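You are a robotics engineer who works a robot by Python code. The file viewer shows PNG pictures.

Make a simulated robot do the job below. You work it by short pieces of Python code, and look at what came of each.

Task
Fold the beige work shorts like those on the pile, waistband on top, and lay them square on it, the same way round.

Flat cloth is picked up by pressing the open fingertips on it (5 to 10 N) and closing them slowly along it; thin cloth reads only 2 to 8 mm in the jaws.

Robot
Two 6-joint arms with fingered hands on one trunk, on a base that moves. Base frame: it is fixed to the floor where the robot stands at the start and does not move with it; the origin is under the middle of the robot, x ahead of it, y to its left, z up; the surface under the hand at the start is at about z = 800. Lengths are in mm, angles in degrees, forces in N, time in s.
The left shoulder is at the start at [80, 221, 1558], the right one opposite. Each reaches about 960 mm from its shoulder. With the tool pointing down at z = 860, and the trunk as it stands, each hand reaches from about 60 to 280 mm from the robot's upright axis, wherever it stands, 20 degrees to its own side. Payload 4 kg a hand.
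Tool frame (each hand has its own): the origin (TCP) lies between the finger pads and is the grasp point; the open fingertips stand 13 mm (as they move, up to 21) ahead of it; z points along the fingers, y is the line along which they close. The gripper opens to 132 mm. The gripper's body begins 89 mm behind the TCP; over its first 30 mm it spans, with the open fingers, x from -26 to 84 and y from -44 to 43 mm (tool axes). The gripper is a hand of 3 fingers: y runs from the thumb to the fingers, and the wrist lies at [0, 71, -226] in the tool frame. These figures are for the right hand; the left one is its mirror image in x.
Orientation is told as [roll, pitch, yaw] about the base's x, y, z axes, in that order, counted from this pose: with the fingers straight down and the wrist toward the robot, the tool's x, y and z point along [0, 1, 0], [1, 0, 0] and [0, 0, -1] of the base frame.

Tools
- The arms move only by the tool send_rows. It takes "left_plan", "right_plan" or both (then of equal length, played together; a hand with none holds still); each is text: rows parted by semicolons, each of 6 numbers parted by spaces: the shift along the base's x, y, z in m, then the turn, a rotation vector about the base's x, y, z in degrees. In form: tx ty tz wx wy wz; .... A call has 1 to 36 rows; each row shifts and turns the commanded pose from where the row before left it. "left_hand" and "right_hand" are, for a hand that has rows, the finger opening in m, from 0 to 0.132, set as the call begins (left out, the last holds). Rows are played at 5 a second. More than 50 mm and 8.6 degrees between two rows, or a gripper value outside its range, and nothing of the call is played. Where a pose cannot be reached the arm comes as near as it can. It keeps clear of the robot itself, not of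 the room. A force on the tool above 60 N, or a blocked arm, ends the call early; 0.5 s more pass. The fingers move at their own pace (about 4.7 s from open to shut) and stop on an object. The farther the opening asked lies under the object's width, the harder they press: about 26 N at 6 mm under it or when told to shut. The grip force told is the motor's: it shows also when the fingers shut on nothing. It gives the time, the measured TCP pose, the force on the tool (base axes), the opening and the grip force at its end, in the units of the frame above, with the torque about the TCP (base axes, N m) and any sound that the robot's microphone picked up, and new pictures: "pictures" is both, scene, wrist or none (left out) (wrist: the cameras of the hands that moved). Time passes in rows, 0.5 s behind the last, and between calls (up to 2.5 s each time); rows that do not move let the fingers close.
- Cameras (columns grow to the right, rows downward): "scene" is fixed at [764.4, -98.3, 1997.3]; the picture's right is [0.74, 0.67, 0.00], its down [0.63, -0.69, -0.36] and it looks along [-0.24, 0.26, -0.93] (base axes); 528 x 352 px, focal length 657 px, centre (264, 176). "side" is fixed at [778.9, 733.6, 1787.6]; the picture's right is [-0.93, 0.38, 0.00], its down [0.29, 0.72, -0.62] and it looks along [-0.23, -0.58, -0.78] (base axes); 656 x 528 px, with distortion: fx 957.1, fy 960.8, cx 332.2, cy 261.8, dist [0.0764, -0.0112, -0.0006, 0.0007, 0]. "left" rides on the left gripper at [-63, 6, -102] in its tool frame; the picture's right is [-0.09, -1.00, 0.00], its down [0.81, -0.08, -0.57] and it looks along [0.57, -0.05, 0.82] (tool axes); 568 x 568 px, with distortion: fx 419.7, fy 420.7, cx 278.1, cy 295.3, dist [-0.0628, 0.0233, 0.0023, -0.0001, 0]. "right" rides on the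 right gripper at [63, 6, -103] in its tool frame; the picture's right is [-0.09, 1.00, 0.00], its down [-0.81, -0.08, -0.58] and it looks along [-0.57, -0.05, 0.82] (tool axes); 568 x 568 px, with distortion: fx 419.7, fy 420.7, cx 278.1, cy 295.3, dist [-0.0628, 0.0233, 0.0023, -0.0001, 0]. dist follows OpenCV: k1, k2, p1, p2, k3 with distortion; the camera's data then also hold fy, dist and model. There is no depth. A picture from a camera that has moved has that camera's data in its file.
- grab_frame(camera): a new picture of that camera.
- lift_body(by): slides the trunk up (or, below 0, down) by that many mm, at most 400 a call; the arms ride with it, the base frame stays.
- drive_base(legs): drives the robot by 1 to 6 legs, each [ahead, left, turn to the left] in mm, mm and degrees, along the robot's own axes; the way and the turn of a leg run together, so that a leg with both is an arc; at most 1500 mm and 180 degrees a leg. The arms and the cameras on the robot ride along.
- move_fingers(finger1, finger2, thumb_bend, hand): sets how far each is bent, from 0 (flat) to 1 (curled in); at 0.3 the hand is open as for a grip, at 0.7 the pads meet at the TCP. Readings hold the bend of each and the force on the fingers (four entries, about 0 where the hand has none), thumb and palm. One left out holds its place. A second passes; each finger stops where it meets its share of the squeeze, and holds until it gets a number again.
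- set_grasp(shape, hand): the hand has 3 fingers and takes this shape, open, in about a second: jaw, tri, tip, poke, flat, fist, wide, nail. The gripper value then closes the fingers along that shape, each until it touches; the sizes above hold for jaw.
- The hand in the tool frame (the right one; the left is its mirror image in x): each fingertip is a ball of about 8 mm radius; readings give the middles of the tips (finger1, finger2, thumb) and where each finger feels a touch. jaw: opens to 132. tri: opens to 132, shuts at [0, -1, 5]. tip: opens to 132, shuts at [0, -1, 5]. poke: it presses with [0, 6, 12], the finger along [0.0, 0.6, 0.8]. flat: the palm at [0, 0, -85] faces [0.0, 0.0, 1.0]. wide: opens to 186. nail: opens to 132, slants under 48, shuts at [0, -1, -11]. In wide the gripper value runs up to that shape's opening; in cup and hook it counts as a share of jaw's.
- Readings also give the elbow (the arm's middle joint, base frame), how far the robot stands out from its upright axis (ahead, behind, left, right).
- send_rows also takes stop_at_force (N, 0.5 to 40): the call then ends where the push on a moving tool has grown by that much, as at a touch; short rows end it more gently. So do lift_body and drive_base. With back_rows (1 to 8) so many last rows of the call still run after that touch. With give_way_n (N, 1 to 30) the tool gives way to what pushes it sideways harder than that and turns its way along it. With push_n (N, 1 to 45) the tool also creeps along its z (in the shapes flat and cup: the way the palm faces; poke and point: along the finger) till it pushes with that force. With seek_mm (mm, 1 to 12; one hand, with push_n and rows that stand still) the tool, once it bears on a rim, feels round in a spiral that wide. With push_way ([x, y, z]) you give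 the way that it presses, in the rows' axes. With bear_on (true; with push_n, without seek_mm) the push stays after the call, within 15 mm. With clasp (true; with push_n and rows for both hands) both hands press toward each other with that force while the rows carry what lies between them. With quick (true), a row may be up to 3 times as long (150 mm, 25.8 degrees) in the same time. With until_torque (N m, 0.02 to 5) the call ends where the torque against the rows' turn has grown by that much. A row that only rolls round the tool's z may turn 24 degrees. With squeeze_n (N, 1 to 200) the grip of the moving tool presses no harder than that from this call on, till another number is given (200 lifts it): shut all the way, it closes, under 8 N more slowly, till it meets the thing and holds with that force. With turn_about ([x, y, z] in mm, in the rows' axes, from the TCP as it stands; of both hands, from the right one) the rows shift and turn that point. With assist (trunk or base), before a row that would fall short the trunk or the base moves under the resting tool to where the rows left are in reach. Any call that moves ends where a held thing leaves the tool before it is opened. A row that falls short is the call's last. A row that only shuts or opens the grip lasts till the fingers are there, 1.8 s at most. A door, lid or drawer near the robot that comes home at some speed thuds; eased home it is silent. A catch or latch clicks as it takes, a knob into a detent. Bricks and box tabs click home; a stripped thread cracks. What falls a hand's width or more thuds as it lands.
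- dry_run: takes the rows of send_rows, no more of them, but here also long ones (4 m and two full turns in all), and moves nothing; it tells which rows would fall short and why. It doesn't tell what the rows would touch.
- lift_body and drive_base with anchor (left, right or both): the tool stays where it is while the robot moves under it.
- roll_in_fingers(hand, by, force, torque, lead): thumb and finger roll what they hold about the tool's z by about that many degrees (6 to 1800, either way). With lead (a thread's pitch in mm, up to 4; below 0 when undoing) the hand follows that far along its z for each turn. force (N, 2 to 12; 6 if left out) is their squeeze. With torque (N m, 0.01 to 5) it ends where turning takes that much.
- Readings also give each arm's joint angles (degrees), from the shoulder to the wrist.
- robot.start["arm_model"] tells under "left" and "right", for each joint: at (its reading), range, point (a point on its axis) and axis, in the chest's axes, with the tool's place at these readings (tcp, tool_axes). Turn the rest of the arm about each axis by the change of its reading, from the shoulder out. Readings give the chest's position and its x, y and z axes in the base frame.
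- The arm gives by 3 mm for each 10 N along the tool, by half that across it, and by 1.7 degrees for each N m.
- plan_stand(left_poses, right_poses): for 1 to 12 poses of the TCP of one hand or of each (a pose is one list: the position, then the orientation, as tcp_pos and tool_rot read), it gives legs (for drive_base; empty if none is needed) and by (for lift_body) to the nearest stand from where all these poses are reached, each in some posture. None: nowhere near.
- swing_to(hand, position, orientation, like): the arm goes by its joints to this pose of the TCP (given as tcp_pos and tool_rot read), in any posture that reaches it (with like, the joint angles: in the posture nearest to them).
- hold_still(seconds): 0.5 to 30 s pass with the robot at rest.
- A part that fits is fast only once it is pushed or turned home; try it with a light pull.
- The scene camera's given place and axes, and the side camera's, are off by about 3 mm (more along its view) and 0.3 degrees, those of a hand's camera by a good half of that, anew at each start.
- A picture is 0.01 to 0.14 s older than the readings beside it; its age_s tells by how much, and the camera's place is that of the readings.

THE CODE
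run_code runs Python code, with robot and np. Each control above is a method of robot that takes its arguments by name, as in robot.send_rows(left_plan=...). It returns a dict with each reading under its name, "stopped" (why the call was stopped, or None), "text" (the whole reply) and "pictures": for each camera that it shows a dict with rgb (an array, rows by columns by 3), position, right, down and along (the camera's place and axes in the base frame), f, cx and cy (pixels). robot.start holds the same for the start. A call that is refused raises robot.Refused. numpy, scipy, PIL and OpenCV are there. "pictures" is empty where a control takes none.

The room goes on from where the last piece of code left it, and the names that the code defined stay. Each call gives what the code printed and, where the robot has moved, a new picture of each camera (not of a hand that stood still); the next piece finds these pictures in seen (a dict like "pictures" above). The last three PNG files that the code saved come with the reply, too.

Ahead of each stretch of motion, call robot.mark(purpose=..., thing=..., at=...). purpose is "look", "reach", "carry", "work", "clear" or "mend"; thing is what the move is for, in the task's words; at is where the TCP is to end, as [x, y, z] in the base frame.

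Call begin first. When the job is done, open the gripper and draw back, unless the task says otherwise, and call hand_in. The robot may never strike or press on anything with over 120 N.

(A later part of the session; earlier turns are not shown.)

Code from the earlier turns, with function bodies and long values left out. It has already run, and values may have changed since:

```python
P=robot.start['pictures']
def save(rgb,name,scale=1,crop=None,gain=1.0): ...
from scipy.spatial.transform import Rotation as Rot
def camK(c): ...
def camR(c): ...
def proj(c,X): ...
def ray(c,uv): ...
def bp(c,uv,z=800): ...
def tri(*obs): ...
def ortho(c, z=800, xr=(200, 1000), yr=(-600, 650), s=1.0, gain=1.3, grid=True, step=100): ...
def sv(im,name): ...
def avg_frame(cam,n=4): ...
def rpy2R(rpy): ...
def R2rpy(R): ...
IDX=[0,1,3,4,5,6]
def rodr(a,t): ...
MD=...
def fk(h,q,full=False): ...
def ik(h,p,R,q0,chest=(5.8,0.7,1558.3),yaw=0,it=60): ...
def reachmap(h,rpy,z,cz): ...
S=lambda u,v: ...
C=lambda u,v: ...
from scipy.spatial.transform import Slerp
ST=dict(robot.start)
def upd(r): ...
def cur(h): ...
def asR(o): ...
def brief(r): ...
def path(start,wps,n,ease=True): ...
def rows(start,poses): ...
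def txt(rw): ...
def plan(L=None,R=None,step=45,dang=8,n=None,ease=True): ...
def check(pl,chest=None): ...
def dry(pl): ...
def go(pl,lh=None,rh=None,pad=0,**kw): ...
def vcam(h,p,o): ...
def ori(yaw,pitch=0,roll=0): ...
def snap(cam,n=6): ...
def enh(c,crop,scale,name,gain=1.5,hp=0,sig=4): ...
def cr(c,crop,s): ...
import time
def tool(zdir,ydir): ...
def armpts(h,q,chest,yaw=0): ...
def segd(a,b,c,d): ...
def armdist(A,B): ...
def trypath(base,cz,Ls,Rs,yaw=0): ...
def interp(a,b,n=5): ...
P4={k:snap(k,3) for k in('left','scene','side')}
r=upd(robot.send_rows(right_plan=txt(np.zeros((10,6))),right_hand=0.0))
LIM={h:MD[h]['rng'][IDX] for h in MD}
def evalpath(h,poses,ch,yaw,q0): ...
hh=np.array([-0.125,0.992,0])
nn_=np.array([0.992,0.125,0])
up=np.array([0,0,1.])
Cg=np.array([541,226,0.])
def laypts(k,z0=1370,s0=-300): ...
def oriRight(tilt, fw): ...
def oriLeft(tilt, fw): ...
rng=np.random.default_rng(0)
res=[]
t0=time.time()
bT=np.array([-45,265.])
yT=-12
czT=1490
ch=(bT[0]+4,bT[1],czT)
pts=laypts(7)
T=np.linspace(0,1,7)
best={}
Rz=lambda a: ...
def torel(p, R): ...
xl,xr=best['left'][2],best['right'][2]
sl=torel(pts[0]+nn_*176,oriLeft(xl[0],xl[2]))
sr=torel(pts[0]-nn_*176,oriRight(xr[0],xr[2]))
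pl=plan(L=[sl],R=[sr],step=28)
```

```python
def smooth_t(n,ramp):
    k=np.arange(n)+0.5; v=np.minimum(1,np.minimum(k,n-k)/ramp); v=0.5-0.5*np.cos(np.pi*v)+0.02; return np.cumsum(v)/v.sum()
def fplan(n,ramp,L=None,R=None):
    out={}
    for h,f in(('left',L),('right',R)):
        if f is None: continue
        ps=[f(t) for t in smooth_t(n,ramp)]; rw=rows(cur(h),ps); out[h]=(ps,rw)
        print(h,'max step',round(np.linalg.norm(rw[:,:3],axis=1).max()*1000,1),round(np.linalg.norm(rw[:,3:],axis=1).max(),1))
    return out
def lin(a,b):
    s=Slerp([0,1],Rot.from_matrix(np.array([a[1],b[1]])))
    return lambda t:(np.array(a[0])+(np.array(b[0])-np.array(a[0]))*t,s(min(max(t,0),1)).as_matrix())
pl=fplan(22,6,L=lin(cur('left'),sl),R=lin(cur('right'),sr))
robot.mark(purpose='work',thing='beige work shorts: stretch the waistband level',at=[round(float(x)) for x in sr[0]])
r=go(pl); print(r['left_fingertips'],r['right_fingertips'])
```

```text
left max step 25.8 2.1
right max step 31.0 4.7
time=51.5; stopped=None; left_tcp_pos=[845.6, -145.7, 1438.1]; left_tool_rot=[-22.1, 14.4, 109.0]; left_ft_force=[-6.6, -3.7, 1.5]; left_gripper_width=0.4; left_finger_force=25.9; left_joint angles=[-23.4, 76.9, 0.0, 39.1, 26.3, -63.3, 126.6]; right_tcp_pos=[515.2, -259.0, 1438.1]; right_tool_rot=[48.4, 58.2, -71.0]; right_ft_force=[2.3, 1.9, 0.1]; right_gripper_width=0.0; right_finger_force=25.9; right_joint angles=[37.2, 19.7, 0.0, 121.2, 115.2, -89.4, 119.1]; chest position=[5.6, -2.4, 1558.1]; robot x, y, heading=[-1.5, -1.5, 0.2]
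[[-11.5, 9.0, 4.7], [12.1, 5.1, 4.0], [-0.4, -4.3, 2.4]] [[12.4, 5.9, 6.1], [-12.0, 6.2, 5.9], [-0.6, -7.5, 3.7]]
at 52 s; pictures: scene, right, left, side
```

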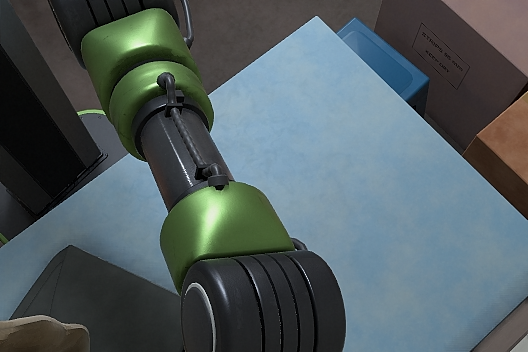

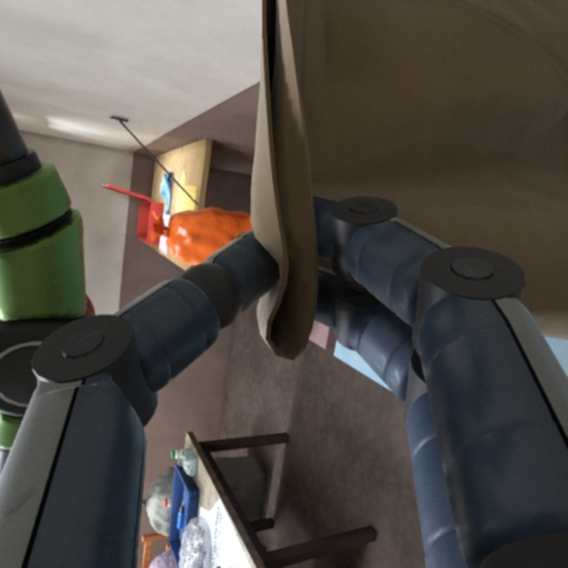

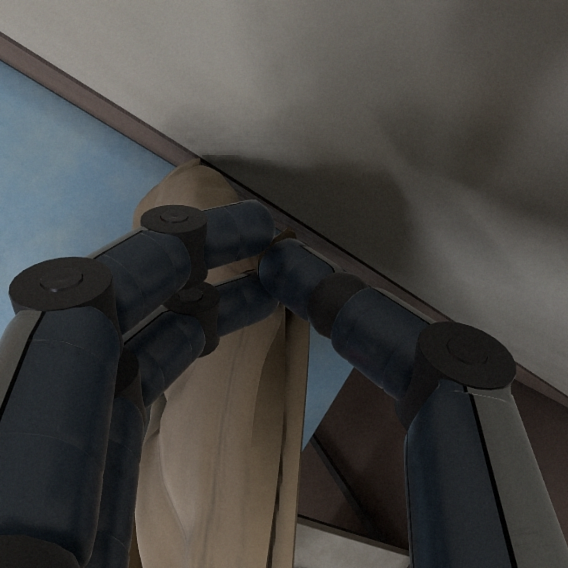

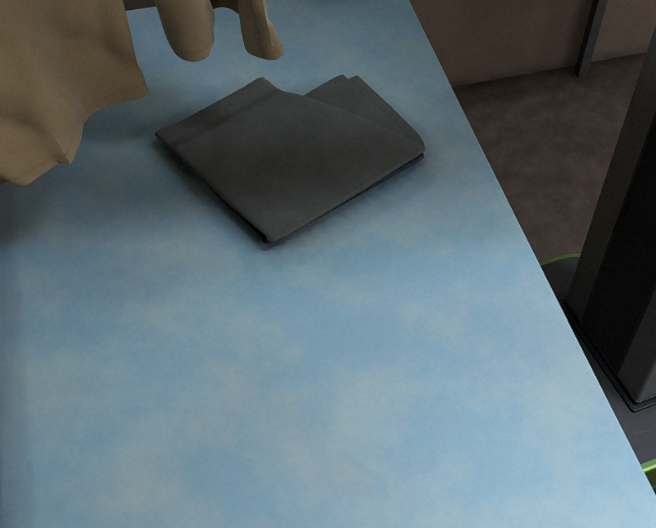

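```python
P6={k:snap(k,1) for k in('left','right','side','scene')}
def plane(c,a,b):
    n=np.cross(ray(c,a),ray(c,b)); n/=np.linalg.norm(n); return n,n@np.array(c['position'])
def line2(p1,p2,ys=(-300,0,300)):
    return [np.linalg.solve(np.array([p1[0],p2[0],[0,1,0]]),[p1[1],p2[1],y]) for y in ys]
pa=plane(P4['left'],(2,108),(566,224)); pb=plane(P6['left'],(2,34),(566,401)); pc=plane(P['scene'],(527,331),(510,351))
print(line2(pa,pb)); print(line2(pa,pc,(300,)))
print('left cam',P6['left']['position'])
print('far edge',[bp(P4['left'],uv) for uv in [(88,199),(340,246),(566,288)]])
```

```text
[array([ 880. , -300. , 1060.2]), array([ 922.8,    0. , 1053. ]), array([ 965.6,  300. , 1045.8])]
[array([ 952.2,  300. , 1066.6])]
left cam [ 852.4 -106.4 1551.8]
far edge [array([980.5, 488. , 800. ]), array([912.9, -22.5, 800. ]), array([ 848.5, -563.1,  800. ])]
at 55 s; pictures: none, as the robot has not moved
```

```python
robot.mark(purpose='carry',thing='beige work shorts, to the free part of the table',at=[385,-95,1370])
r=upd(robot.drive_base(legs=[[-75,258,-12]])); brief(r)
```

```text
time=57.1; stopped=None; left_tcp_pos=[747.6, -63.4, 1439.1]; left_tool_rot=[-22.1, 14.6, 96.5]; left_ft_force=[-7.1, -2.0, 1.2]; left_gripper_width=0.4; left_finger_force=25.7; left_joint angles=[-23.4, 76.7, 0.0, 39.4, 26.2, -63.4, 126.7]; right_tcp_pos=[400.6, -102.5, 1439.4]; right_tool_rot=[48.4, 58.1, -83.6]; right_ft_force=[2.8, 1.4, -0.1]; right_gripper_width=0.0; right_finger_force=26.3; right_joint angles=[37.3, 19.7, 0.0, 121.2, 115.3, -89.3, 119.2]; chest position=[-41.2, 259.1, 1558.2]; robot x, y, heading=[-47.4, 261.6, -12.9]
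at 57 s; pictures: scene, right, left, side
```

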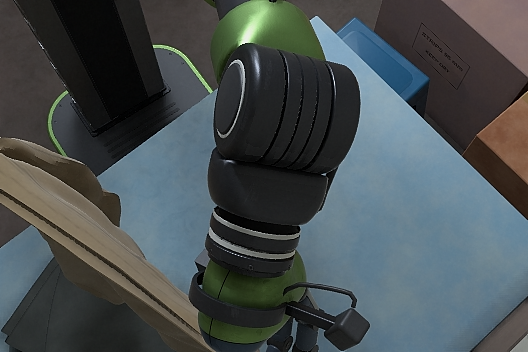

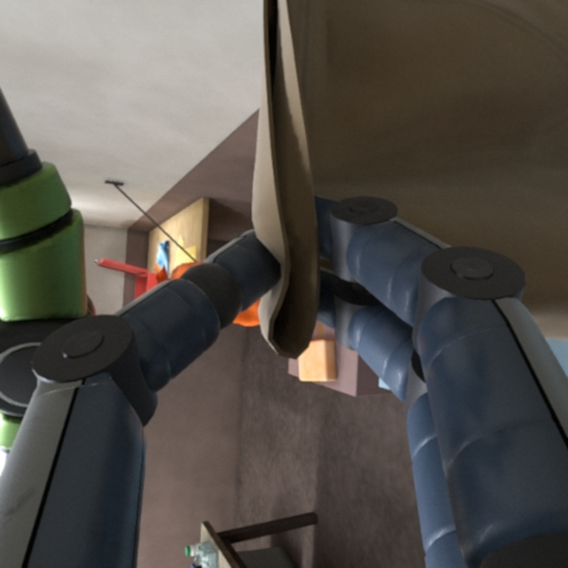

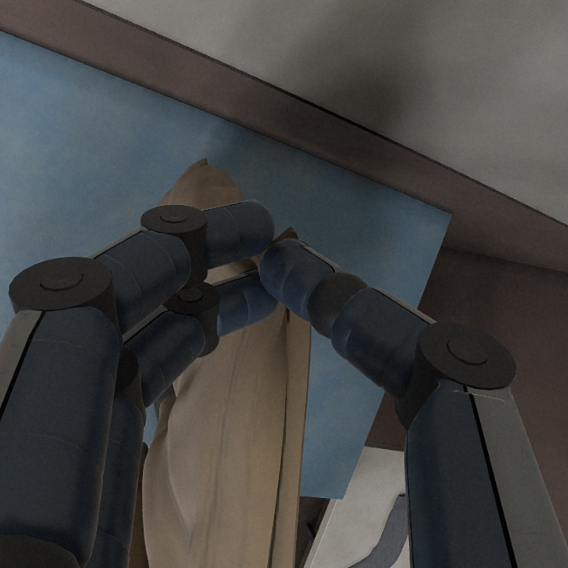

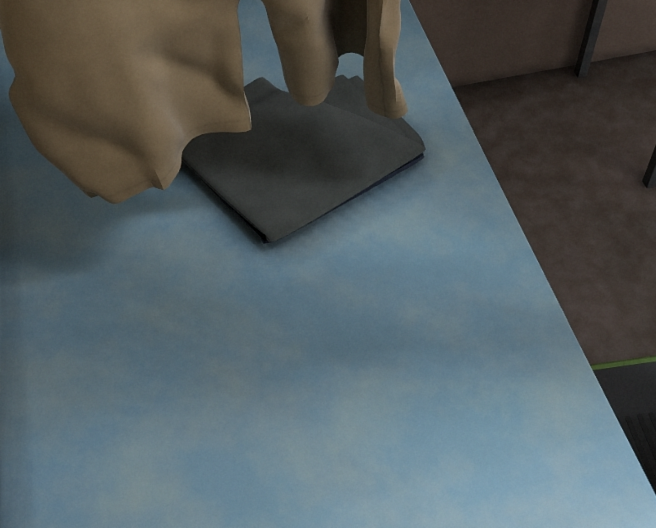

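```python
P7={k:snap(k,2) for k in('left','side','scene')}
enh(P7['side'],(0,0,440,260),3,'a.png',1.7,hp=2)
enh(P7['scene'],(0,120,260,352),4.5,'b.png',1.6,hp=1)
for uv in [(110,202),(165,190),(250,130),(312,104),(385,118),(10,95)]:
    v=ray(P7['side'],uv); o=P7['side']['position']
    # hit the vertical plane under the waistband
    a,b=cur('left')[0],cur('right')[0]; n=np.cross(a-b,up); n/=np.linalg.norm(n)
    print(uv,[o+v*((a+n*d-o)@n)/(v@n) for d in (40,0,-40)])
print(tri((P7['side'],(10,95)),(P7['left'],(206,159))),tri((P7['side'],(92,196)),(P7['left'],(206,159))))
```

```text
(110, 202) [array([ 732.7, -105.3,  908.9]), array([735. , -64.8, 951.3]), array([737.2, -24.3, 993.7])]
(165, 190) [array([ 662.9, -113.2,  894.4]), array([668.5, -72.3, 937.5]), array([674.1, -31.4, 980.7])]
(250, 130) [array([ 541.1, -126.9,  942.2]), array([552.6, -85.4, 983.1]), array([ 564.1,  -43.8, 1023.9])]
(312, 104) [array([ 452.8, -136.9,  947.4]), array([468.6, -94.8, 988. ]), array([ 484.3,  -52.8, 1028.5])]
(385, 118) [array([ 340.6, -149.5,  872.9]), array([ 361.8, -106.9,  917.1]), array([383. , -64.2, 961.2])]
(10, 95) [array([ 802.2,  -97.5, 1110. ]), array([ 801. ,  -57.4, 1142.7]), array([ 799.9,  -17.3, 1175.4])]
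(array([ 800.5,  -76.4, 1127. ]), [1.0545065385262433, 1.1130398594585404]) (array([783.5, -90.8, 950. ]), [28.252861233971434, 23.720214753986557])
at 60 s; pictures: a.png, b.png
```

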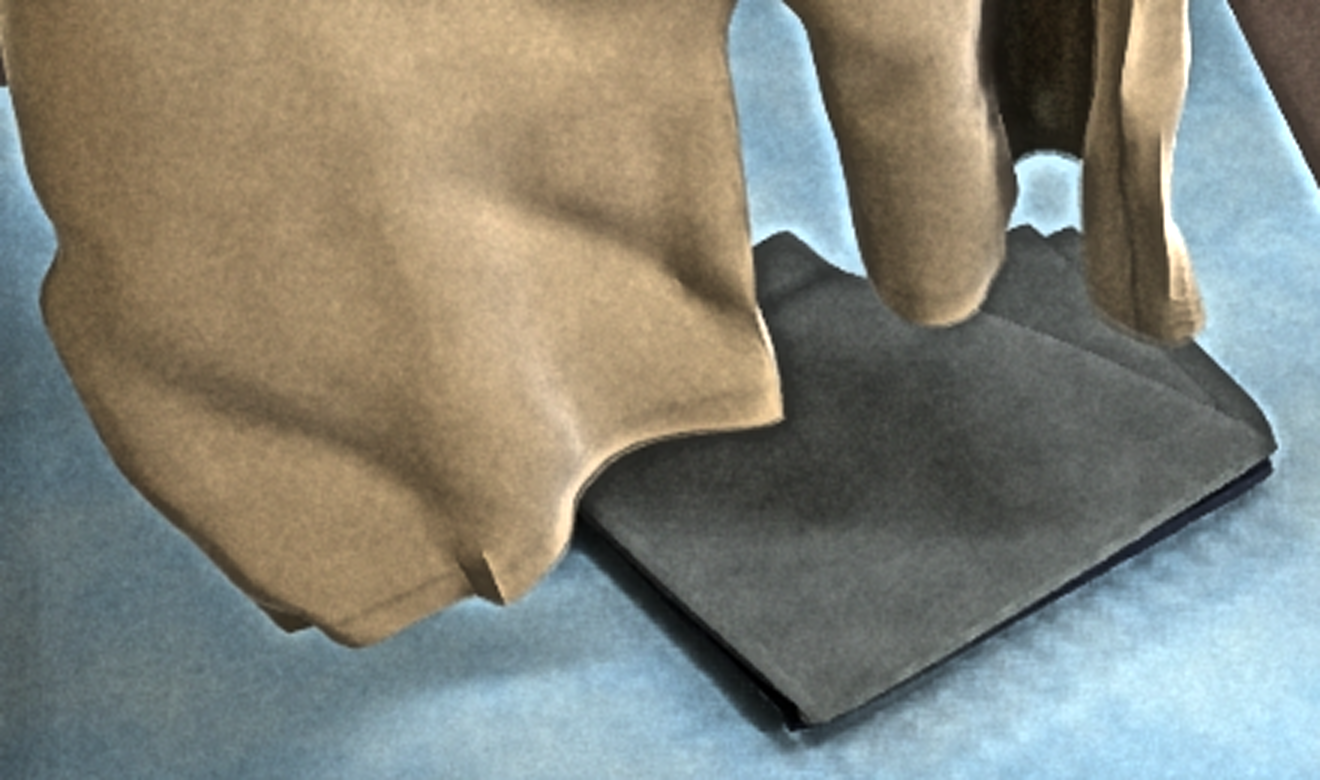

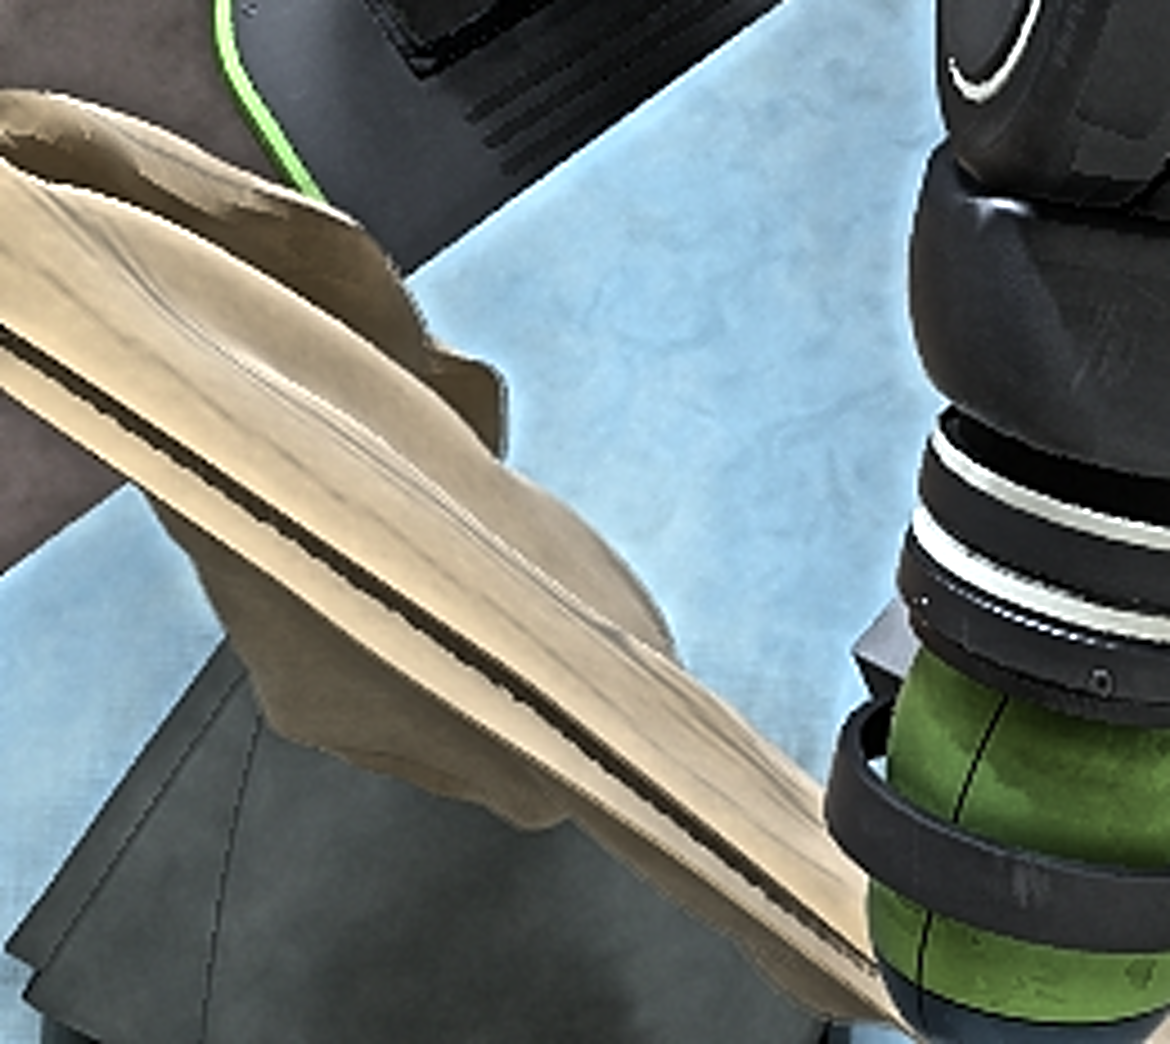

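```python
robot.mark(purpose='work',thing='beige work shorts: lay them out flat',at=[319,457,822])
r=upd(robot.lift_body(by=-75)); brief(r)
from scipy.interpolate import PchipInterpolator
L0,R0_=cur('left'),cur('right')
c0=(L0[0]+R0_[0])/2; half=(L0[0]-R0_[0])/2; wid=np.linalg.norm(half); print(c0,half,wid)
c1=np.array([494,479,823.])
prof=PchipInterpolator([0,0.11,0.55,0.9,1],[[0,0],[0.08,0.14],[0.54,0.57],[0.9,0.93],[1,1]])
def cen(t):
    a,b=prof(t); p=c0+(c1-c0)*a; p[2]=c0[2]+(c1[2]-c0[2])*b; return p
oL1=oriLeft(0,19); oR1=oriRight(15,0)
fl=lin(L0,(L0[0],oL1)); fr=lin(R0_,(R0_[0],oR1))
def hv(t):
    v=half*(1-t)+nn_*wid*t; return v/np.linalg.norm(v)*wid
pl=fplan(26,5,L=lambda t:(cen(t)+hv(t),fl(t)[1]),R=lambda t:(cen(t)-hv(t),fr(t)[1]))
check(pl); dry(pl)
```

```text
time=61.6; stopped=None; left_tcp_pos=[747.1, -67.6, 1363.6]; left_tool_rot=[-22.2, 14.4, 96.4]; left_ft_force=[-5.8, -1.9, 2.0]; left_gripper_width=0.4; left_finger_force=25.8; left_joint angles=[-23.6, 76.7, 0.0, 39.6, 26.1, -63.5, 126.9]; right_tcp_pos=[401.6, -105.9, 1364.0]; right_tool_rot=[48.4, 58.2, -83.6]; right_ft_force=[2.1, 1.1, 0.8]; right_gripper_width=0.0; right_finger_force=26.1; right_joint angles=[37.2, 19.8, 0.0, 121.1, 115.2, -89.3, 119.2]; chest position=[-40.4, 255.8, 1483.4]; robot x, y, heading=[-47.3, 261.4, -12.9]
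[ 574.4  -86.8 1363.8] [172.8  19.2  -0.2] 173.80829957168328
left max step 39.9 0.7
right max step 39.7 3.1
left rows 26 worst 0.3 at 0 q_end [ 25.3  24.9   0.   50.1  45.4 -68.2  63. ]
right rows 26 worst 0.3 at 0 q_end [-54.2  16.9   0.   60.1  56.3 -55.   99. ]
every row is in reach
left fingertips at the last pose, as now bent (base frame): [[678.0, 515.0, 823.0], [656.0, 508.0, 815.0], [667.0, 501.0, 821.0]]
right fingertips at the last pose, as now bent (base frame): [[333.0, 458.0, 815.0], [310.0, 455.0, 815.0], [320.0, 467.0, 820.0]]
at 62 s; pictures: scene, right, left, side
```

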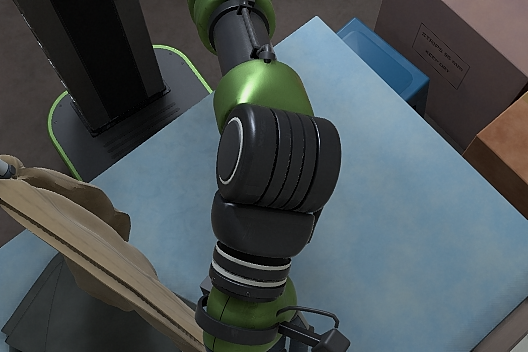

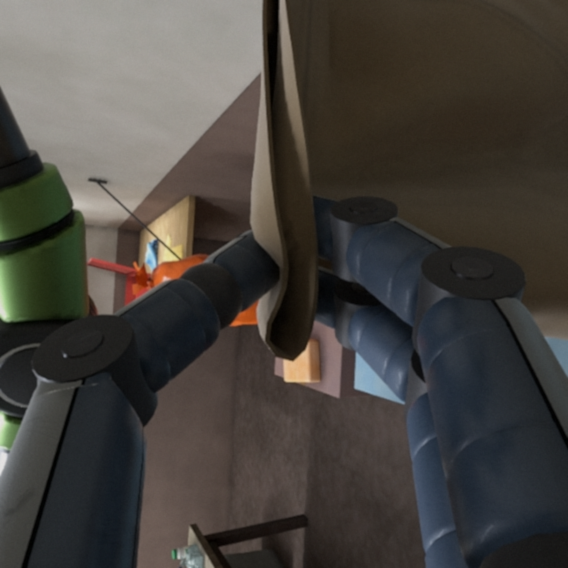

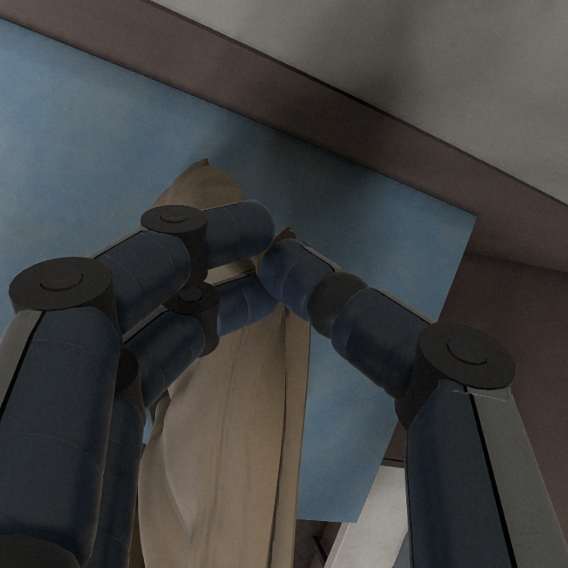

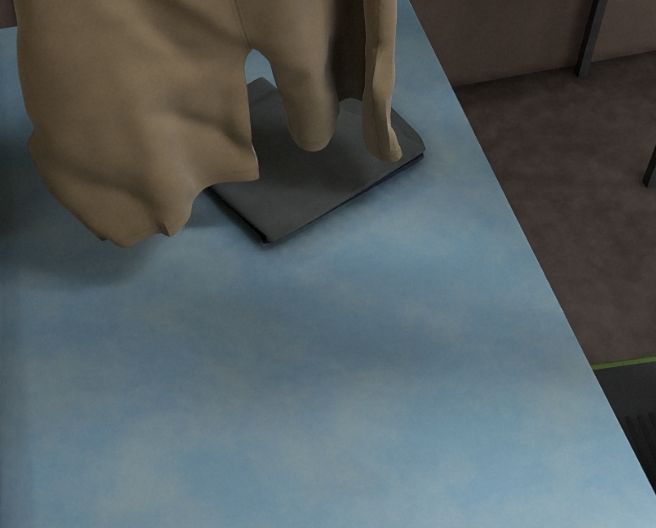

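```python
r=go(pl); print(r['left_fingertips'],r['right_fingertips'])
def both_ortho(Pp,name,z=806,xr=(200,950),yr=(-150,600),s=0.9,gain=1.5):
    sv(np.hstack([ortho(Pp[k],z=z,xr=xr,yr=yr,s=s,gain=gain) for k in('scene','side')]),name)
P8={k:snap(k,3) for k in('side','scene')}
both_ortho(P8,'a.png')
```

```text
time=69.9; stopped=None; left_tcp_pos=[665.3, 504.7, 823.5]; left_tool_rot=[-18.9, 0.3, 97.2]; left_ft_force=[-5.1, -2.2, 3.7]; left_gripper_width=0.4; left_finger_force=26.0; left_joint angles=[24.8, 24.4, 0.0, 51.6, 45.6, -68.9, 63.5]; right_tcp_pos=[322.1, 460.4, 822.8]; right_tool_rot=[0.1, 14.9, -82.9]; right_ft_force=[2.2, 0.0, 1.4]; right_gripper_width=0.0; right_finger_force=26.3; right_joint angles=[-53.8, 16.1, 0.0, 61.6, 55.6, -55.0, 99.7]; chest position=[-41.9, 260.6, 1483.5]; robot x, y, heading=[-47.3, 261.4, -12.9]
[[-11.5, 9.0, 4.7], [12.1, 5.1, 4.0], [-0.4, -4.3, 2.4]] [[12.4, 5.9, 6.1], [-12.0, 6.2, 5.9], [0.0, -6.5, 4.2]]
at 70 s; pictures: scene, right, left, side, a.png
```

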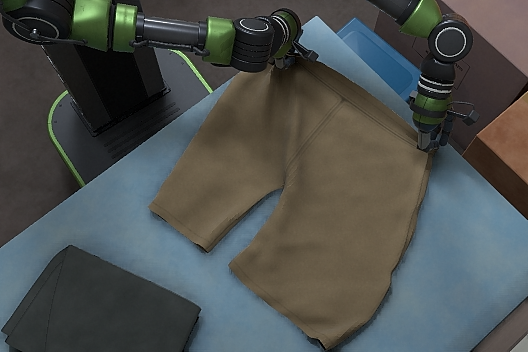

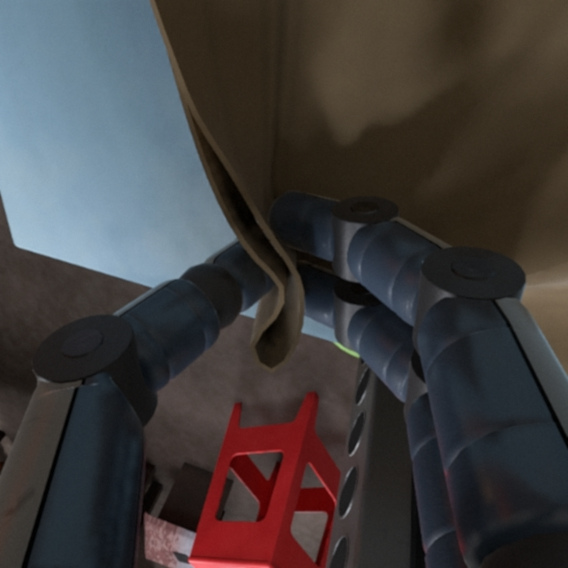

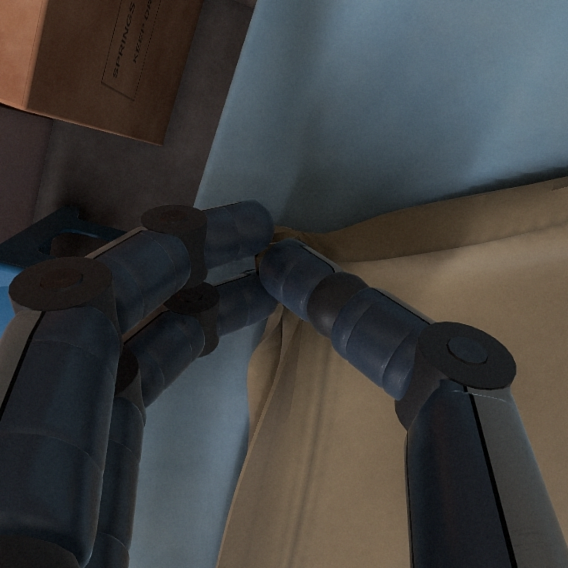

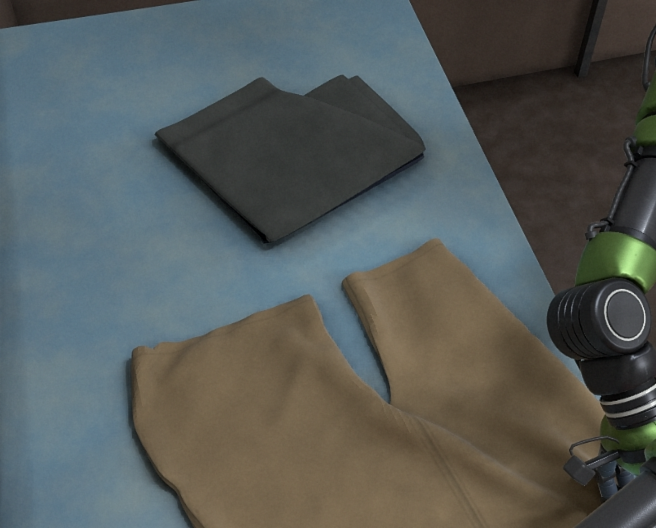

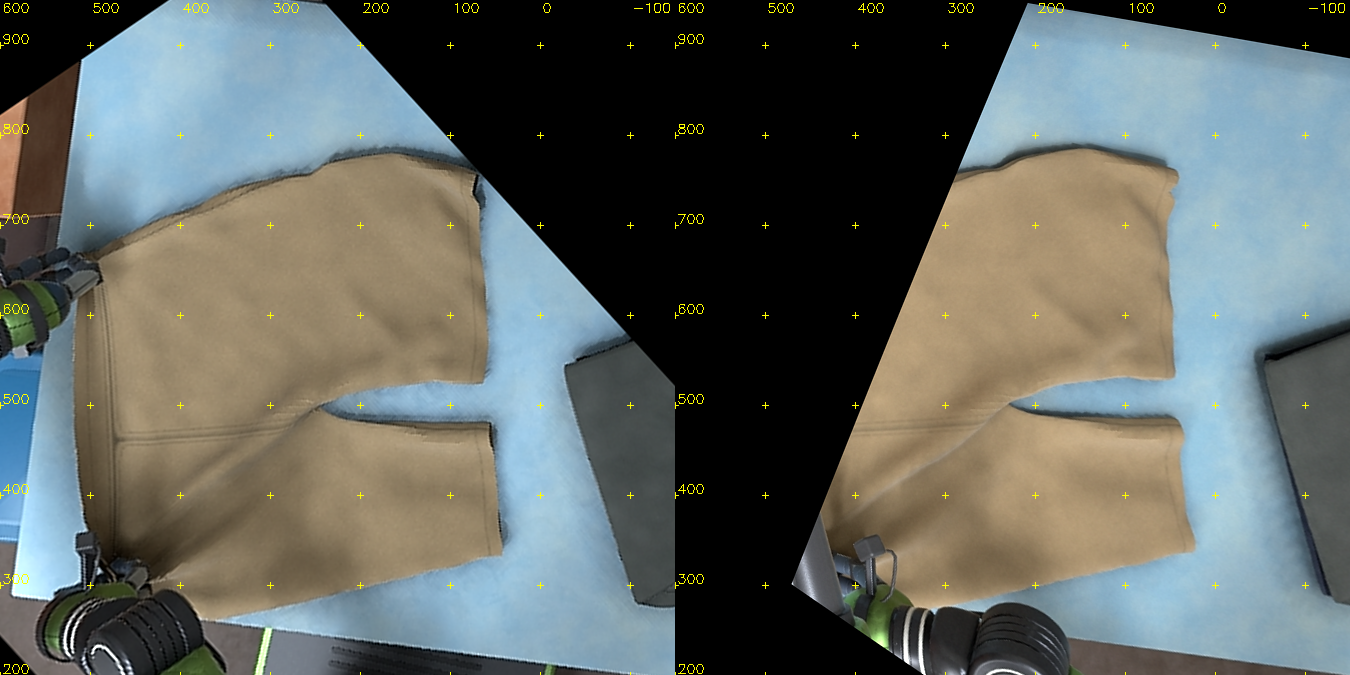

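```python
P8={k:snap(k,8) for k in('side','scene','left','right')}
enh(P8['scene'],(135,40,455,352),4,'a.png',1.7,hp=2,sig=3)
enh(P8['side'],(280,220,620,528),4,'b.png',1.6,hp=3)
enh(P8['side'],(110,280,400,528),4.5,'c.png',1.6,hp=3)
```

```text
at 70 s; pictures: a.png, b.png, c.png
```

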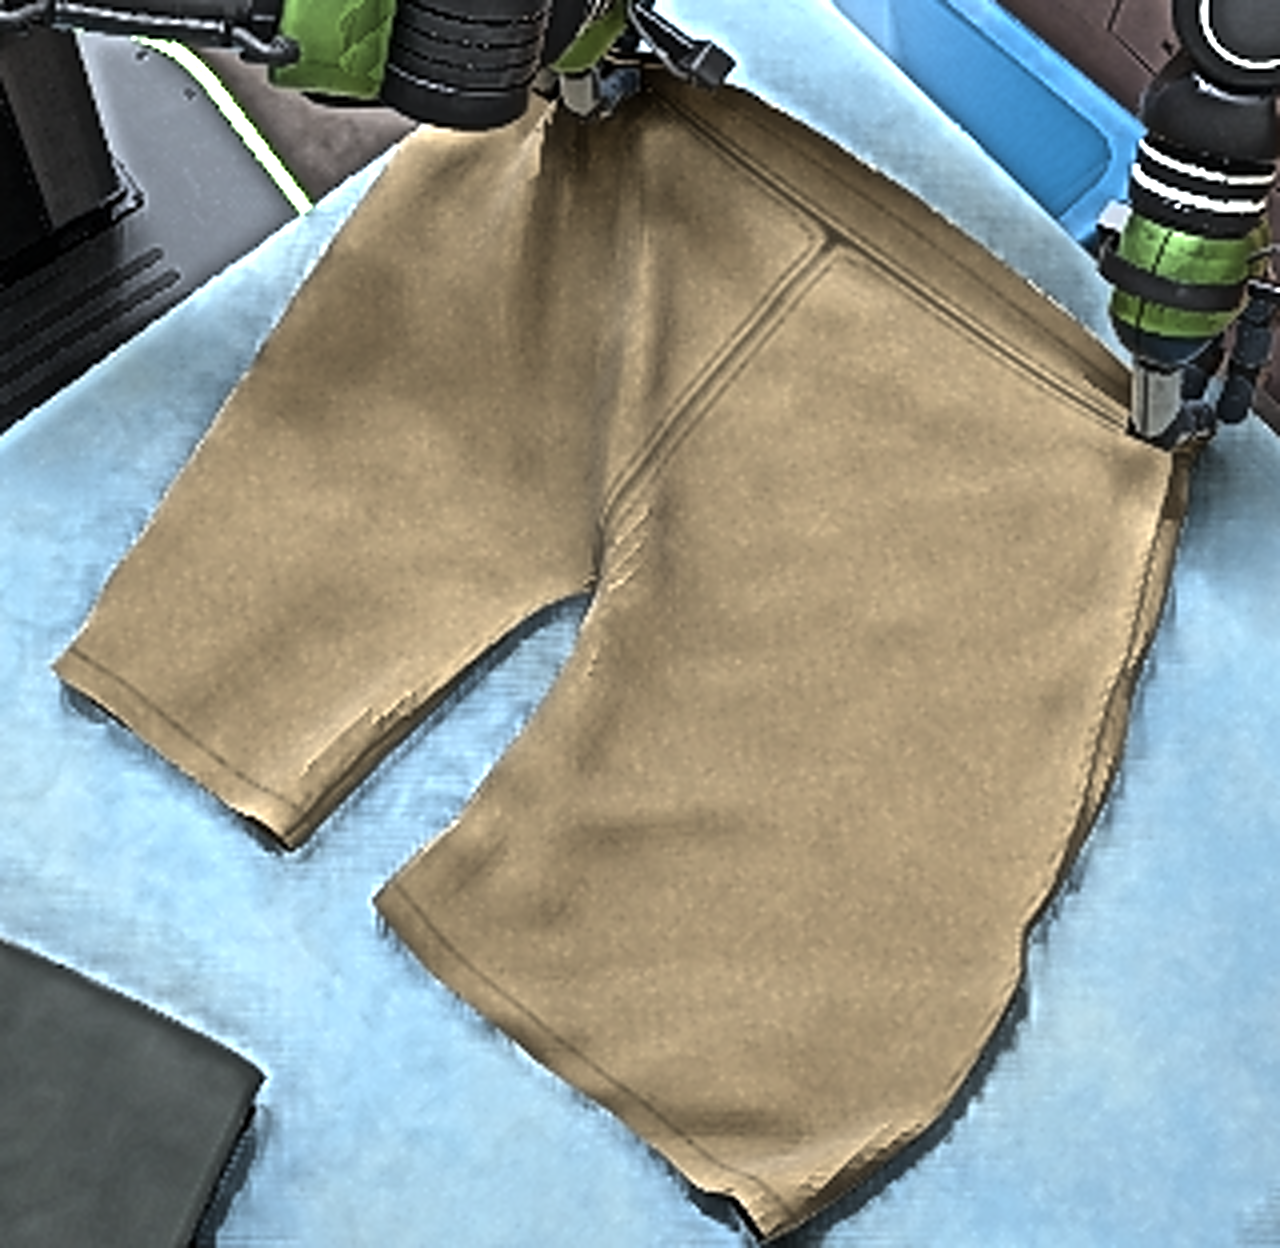

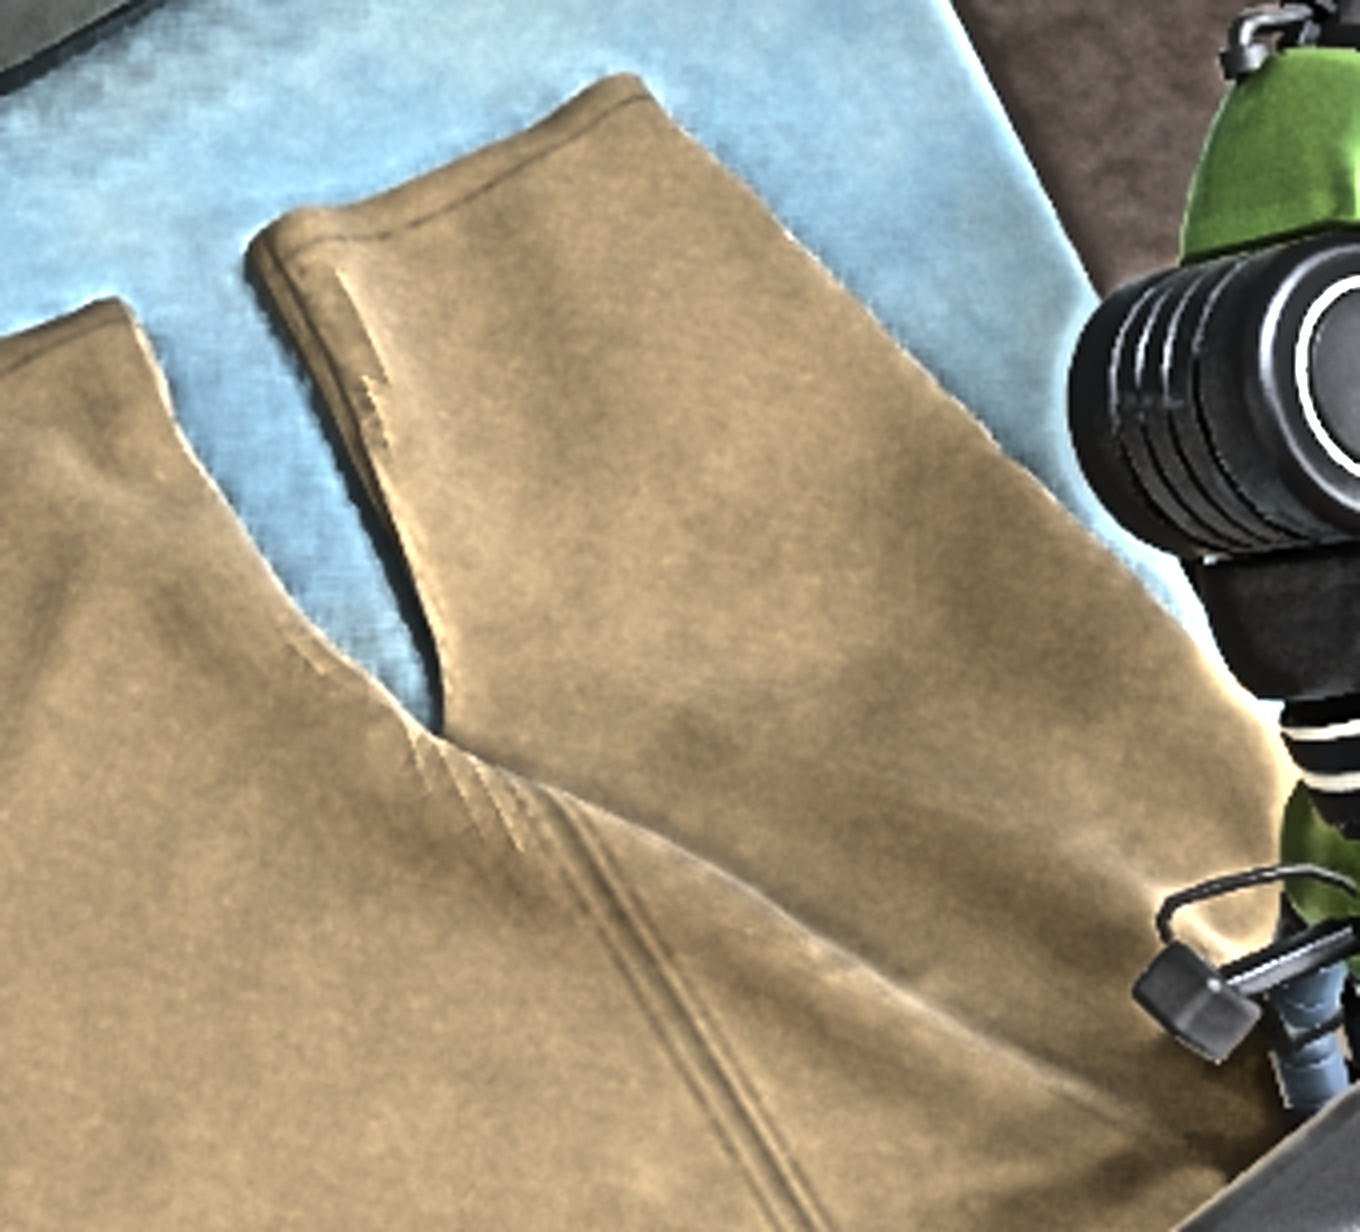

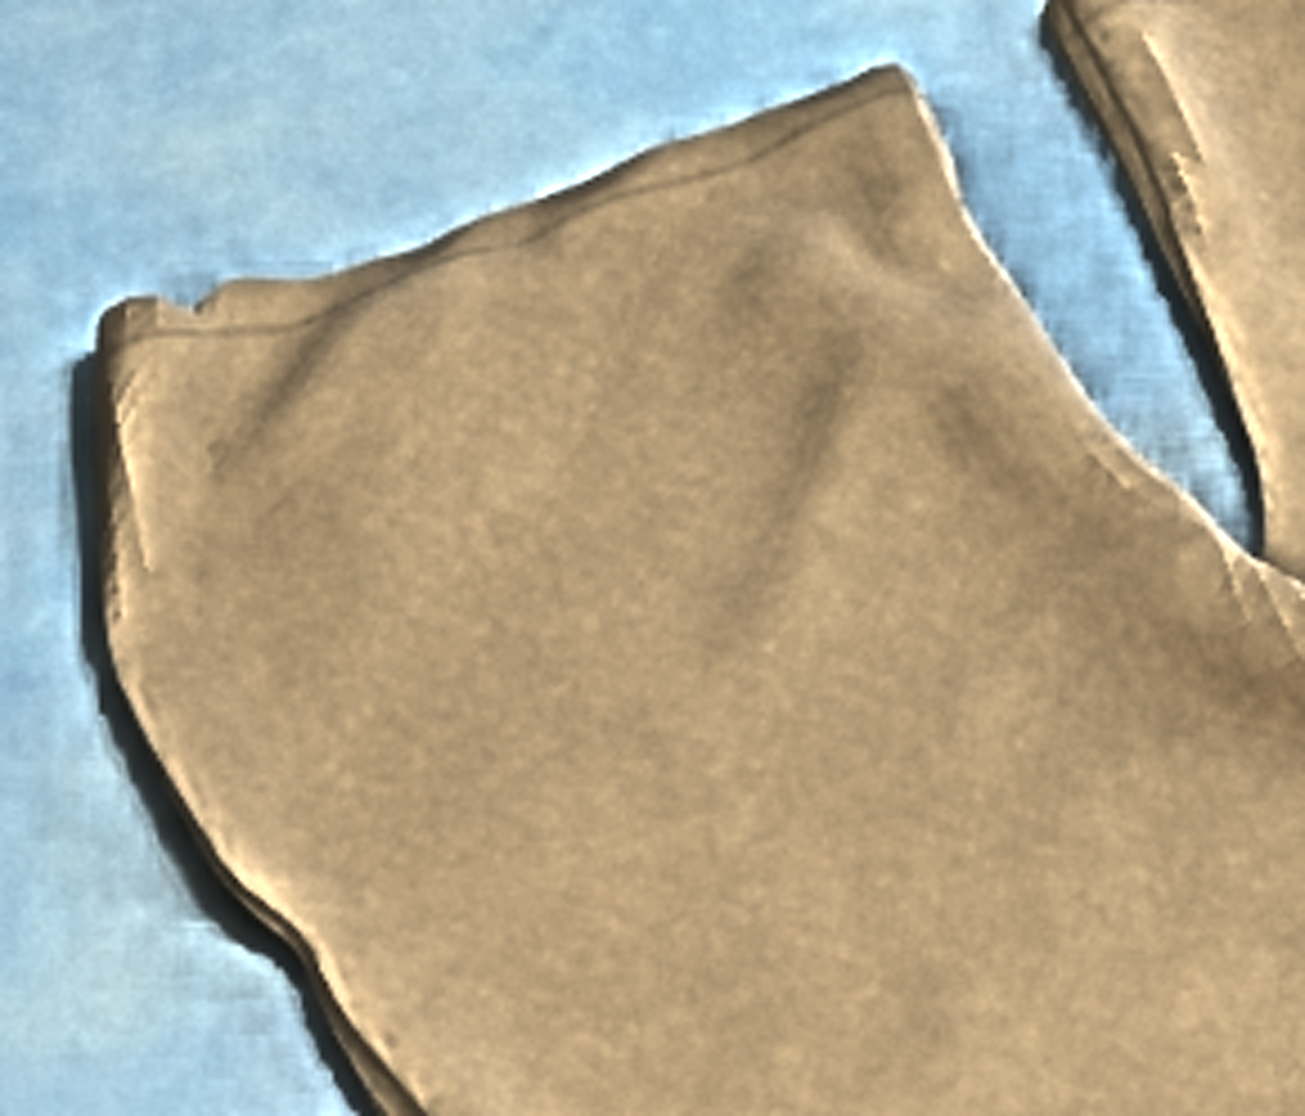

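```python
Ca=cr(P8['scene'],(135,40),4); Sb=cr(P8['side'],(280,220),4); Sc2=cr(P8['side'],(110,280),4.5)
print('near fold corner',tri(Ca(55,668),Sb(632,76)))
print('near inner corner',tri(Ca(292,848),Sb(250,245)))
print('far inner corner',tri(Ca(375,903),Sb(118,298)))
print('far fold corner',tri(Ca(768,1243),Sc2(103,315)))
print('crotch',tri(Ca(596,585),Sb(440,735)))
for uv in [(150,520),(260,360),(400,140)]:
    c,p=Ca(*uv); print(bp(c,p,812))
ch=ST['chest position']; yw=ST['robot x, y, heading'][2]-0.2
for yaw in (12,0,-15,-30,-150,-168):
    for fw in (0,6):
        o=ori(yaw,-fw); out=[]
        for p in ([335,70,815],[390,95,950]):
            q,e,a=ik('right',p,o,[0,10,0,80,20,-90,-yaw],ch,yw); out.append((np.round(q[IDX]),round(e+3*a,1)))
        print(yaw,fw,out)
```

```text
near fold corner (array([345.9,  40.9, 828.5]), [1.3191558101179262, 1.9175355992071974])
near inner corner (array([486.7,  54.6, 823.6]), [1.2574458380855198, 1.8210299140521624])
far inner corner (array([533.7,  61.1, 827.6]), [1.5017045769847224, 2.1758896639705307])
far fold corner (array([760.5,  66. , 838.5]), [0.4966657259547122, 0.7030326154920985])
crotch (array([505.6, 242.1, 830.4]), [1.3017883465296223, 2.164928254423326])
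[316.9 126.9 812. ]
[296.4 223.9 812. ]
[262.3 361.3 812. ]
12 0 [(array([ -21.,    8.,   75.,   -3., -115.,   -5.]), np.float64(61.0)), (array([ -23.,   17.,   93.,   -3., -115.,   -4.]), np.float64(249.8))]
12 6 [(array([ -21.,    4.,   81.,   -4., -115.,   -4.]), np.float64(30.8)), (array([ -24.,   13.,   97.,   -3., -115.,   -3.]), np.float64(210.5))]
0 0 [(array([ -19.,    8.,   75.,    4., -115.,    7.]), np.float64(60.4)), (array([ -20.,   17.,   93.,    9., -115.,   13.]), np.float64(242.5))]
0 6 [(array([ -19.,    4.,   81.,    4., -115.,    7.]), np.float64(29.8)), (array([ -21.,   13.,   97.,    8., -115.,   13.]), np.float64(204.3))]
-15 0 [(array([ -16.,    8.,   76.,   14., -115.,   21.]), np.float64(46.1)), (array([ -18.,   16.,   91.,   22., -115.,   33.]), np.float64(204.7))]
-15 6 [(array([ -17.,    3.,   82.,   13., -115.,   21.]), np.float64(16.1)), (array([ -18.,   12.,   96.,   19., -115.,   31.]), np.float64(171.7))]
-30 0 [(array([ -14.,    6.,   77.,   22., -115.,   35.]), np.float64(19.2)), (array([ -16.,   15.,   91.,   31., -115.,   50.]), np.float64(152.4))]
-30 6 [(array([ -14.,    2.,   83.,   21., -114.,   34.]), np.float64(0.1)), (array([ -17.,   11.,   96.,   28., -115.,   47.]), np.float64(123.7))]
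-150 0 [(array([-14., -13.,  97.,  23., -51., 142.]), np.float64(0.2)), (array([-18.,  -4., 112.,  17., -71., 155.]), np.float64(0.0))]
-150 6 [(array([-15., -16.,  99.,  26., -44., 138.]), np.float64(0.0)), (array([-19.,  -8., 114.,  17., -64., 153.]), np.float64(0.0))]
-168 0 [(array([-19., -14.,  98.,   6., -45., 171.]), np.float64(0.0)), (array([-22.,  -5., 112.,   2., -68., 172.]), np.float64(21.5))]
-168 6 [(array([-19., -17.,  99.,   6., -37., 170.]), np.float64(0.2)), (array([-22.,  -9., 115.,   1., -61., 172.]), np.float64(22.0))]
at 70 s; pictures: none, as the robot has not moved
```

```python
robot.mark(purpose='clear',thing='near waistband corner',at=[322,462,880])
p,Rr=cur('right')
pl=plan(R=[(p+[0,4,-4],Rr)],n=1)
r=go(pl,rh=0.05,pad=5)
oP=ori(-160,0)
p,Rr=cur('right')
pl=plan(R=[(p+[0,-6,60],Rr),([335,300,925],ori(-110,0,5)),([345,62,895],oP)],step=45); check(pl)
d=robot.dry_run(right_plan=txt(pl['right'][1])); print(d['text'])
if 'would fall short' not in d['text']:
    robot.mark(purpose='reach',thing='tucked-under side of the near leg',at=[348,66,816])
    r=go(pl,rh=0.05)
```

```text
time=71.8; stopped=None; left_tcp_pos=[665.5, 504.8, 823.9]; left_tool_rot=[-19.0, 0.3, 97.2]; left_ft_force=[-2.7, -1.5, 2.5]; left_gripper_width=0.4; left_finger_force=25.7; left_joint angles=[24.8, 24.6, 0.0, 51.3, 45.6, -68.6, 63.4]; right_tcp_pos=[321.3, 466.4, 825.1]; right_tool_rot=[0.0, 14.6, -82.8]; right_ft_force=[-1.3, 1.2, 14.8]; right_gripper_width=52.1; right_finger_force=0.0; right_joint angles=[-54.5, 16.9, 0.0, 60.8, 55.1, -54.8, 100.5]; chest position=[-43.4, 260.4, 1483.6]; robot x, y, heading=[-47.3, 261.4, -12.9]
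right rows 16 worst 0.2 at 15 q_end [-15.  -12.7   0.  110.7  13.3 -60.3 159.3]
every row is in reach
right fingertips at the last pose, as now bent (base frame): [[316.0, 37.0, 882.0], [308.0, 60.0, 883.0], [377.0, 72.0, 885.0]]
time=76.3; stopped=None; left_tcp_pos=[665.9, 504.8, 823.8]; left_tool_rot=[-19.0, 0.2, 97.3]; left_ft_force=[-1.9, -1.4, 2.0]; left_gripper_width=0.4; left_finger_force=26.0; left_joint angles=[24.8, 24.6, 0.0, 51.3, 45.6, -68.7, 63.4]; right_tcp_pos=[344.1, 60.4, 888.3]; right_tool_rot=[-0.1, 0.4, -160.0]; right_ft_force=[-0.9, 0.0, 0.1]; right_gripper_width=50.5; right_finger_force=0.0; right_joint angles=[-14.3, -14.1, 0.0, 111.0, 13.8, -58.6, 158.6]; chest position=[-42.5, 259.8, 1483.5]; robot x, y, heading=[-47.3, 261.4, -12.9]
at 76 s; pictures: scene, right, side
```

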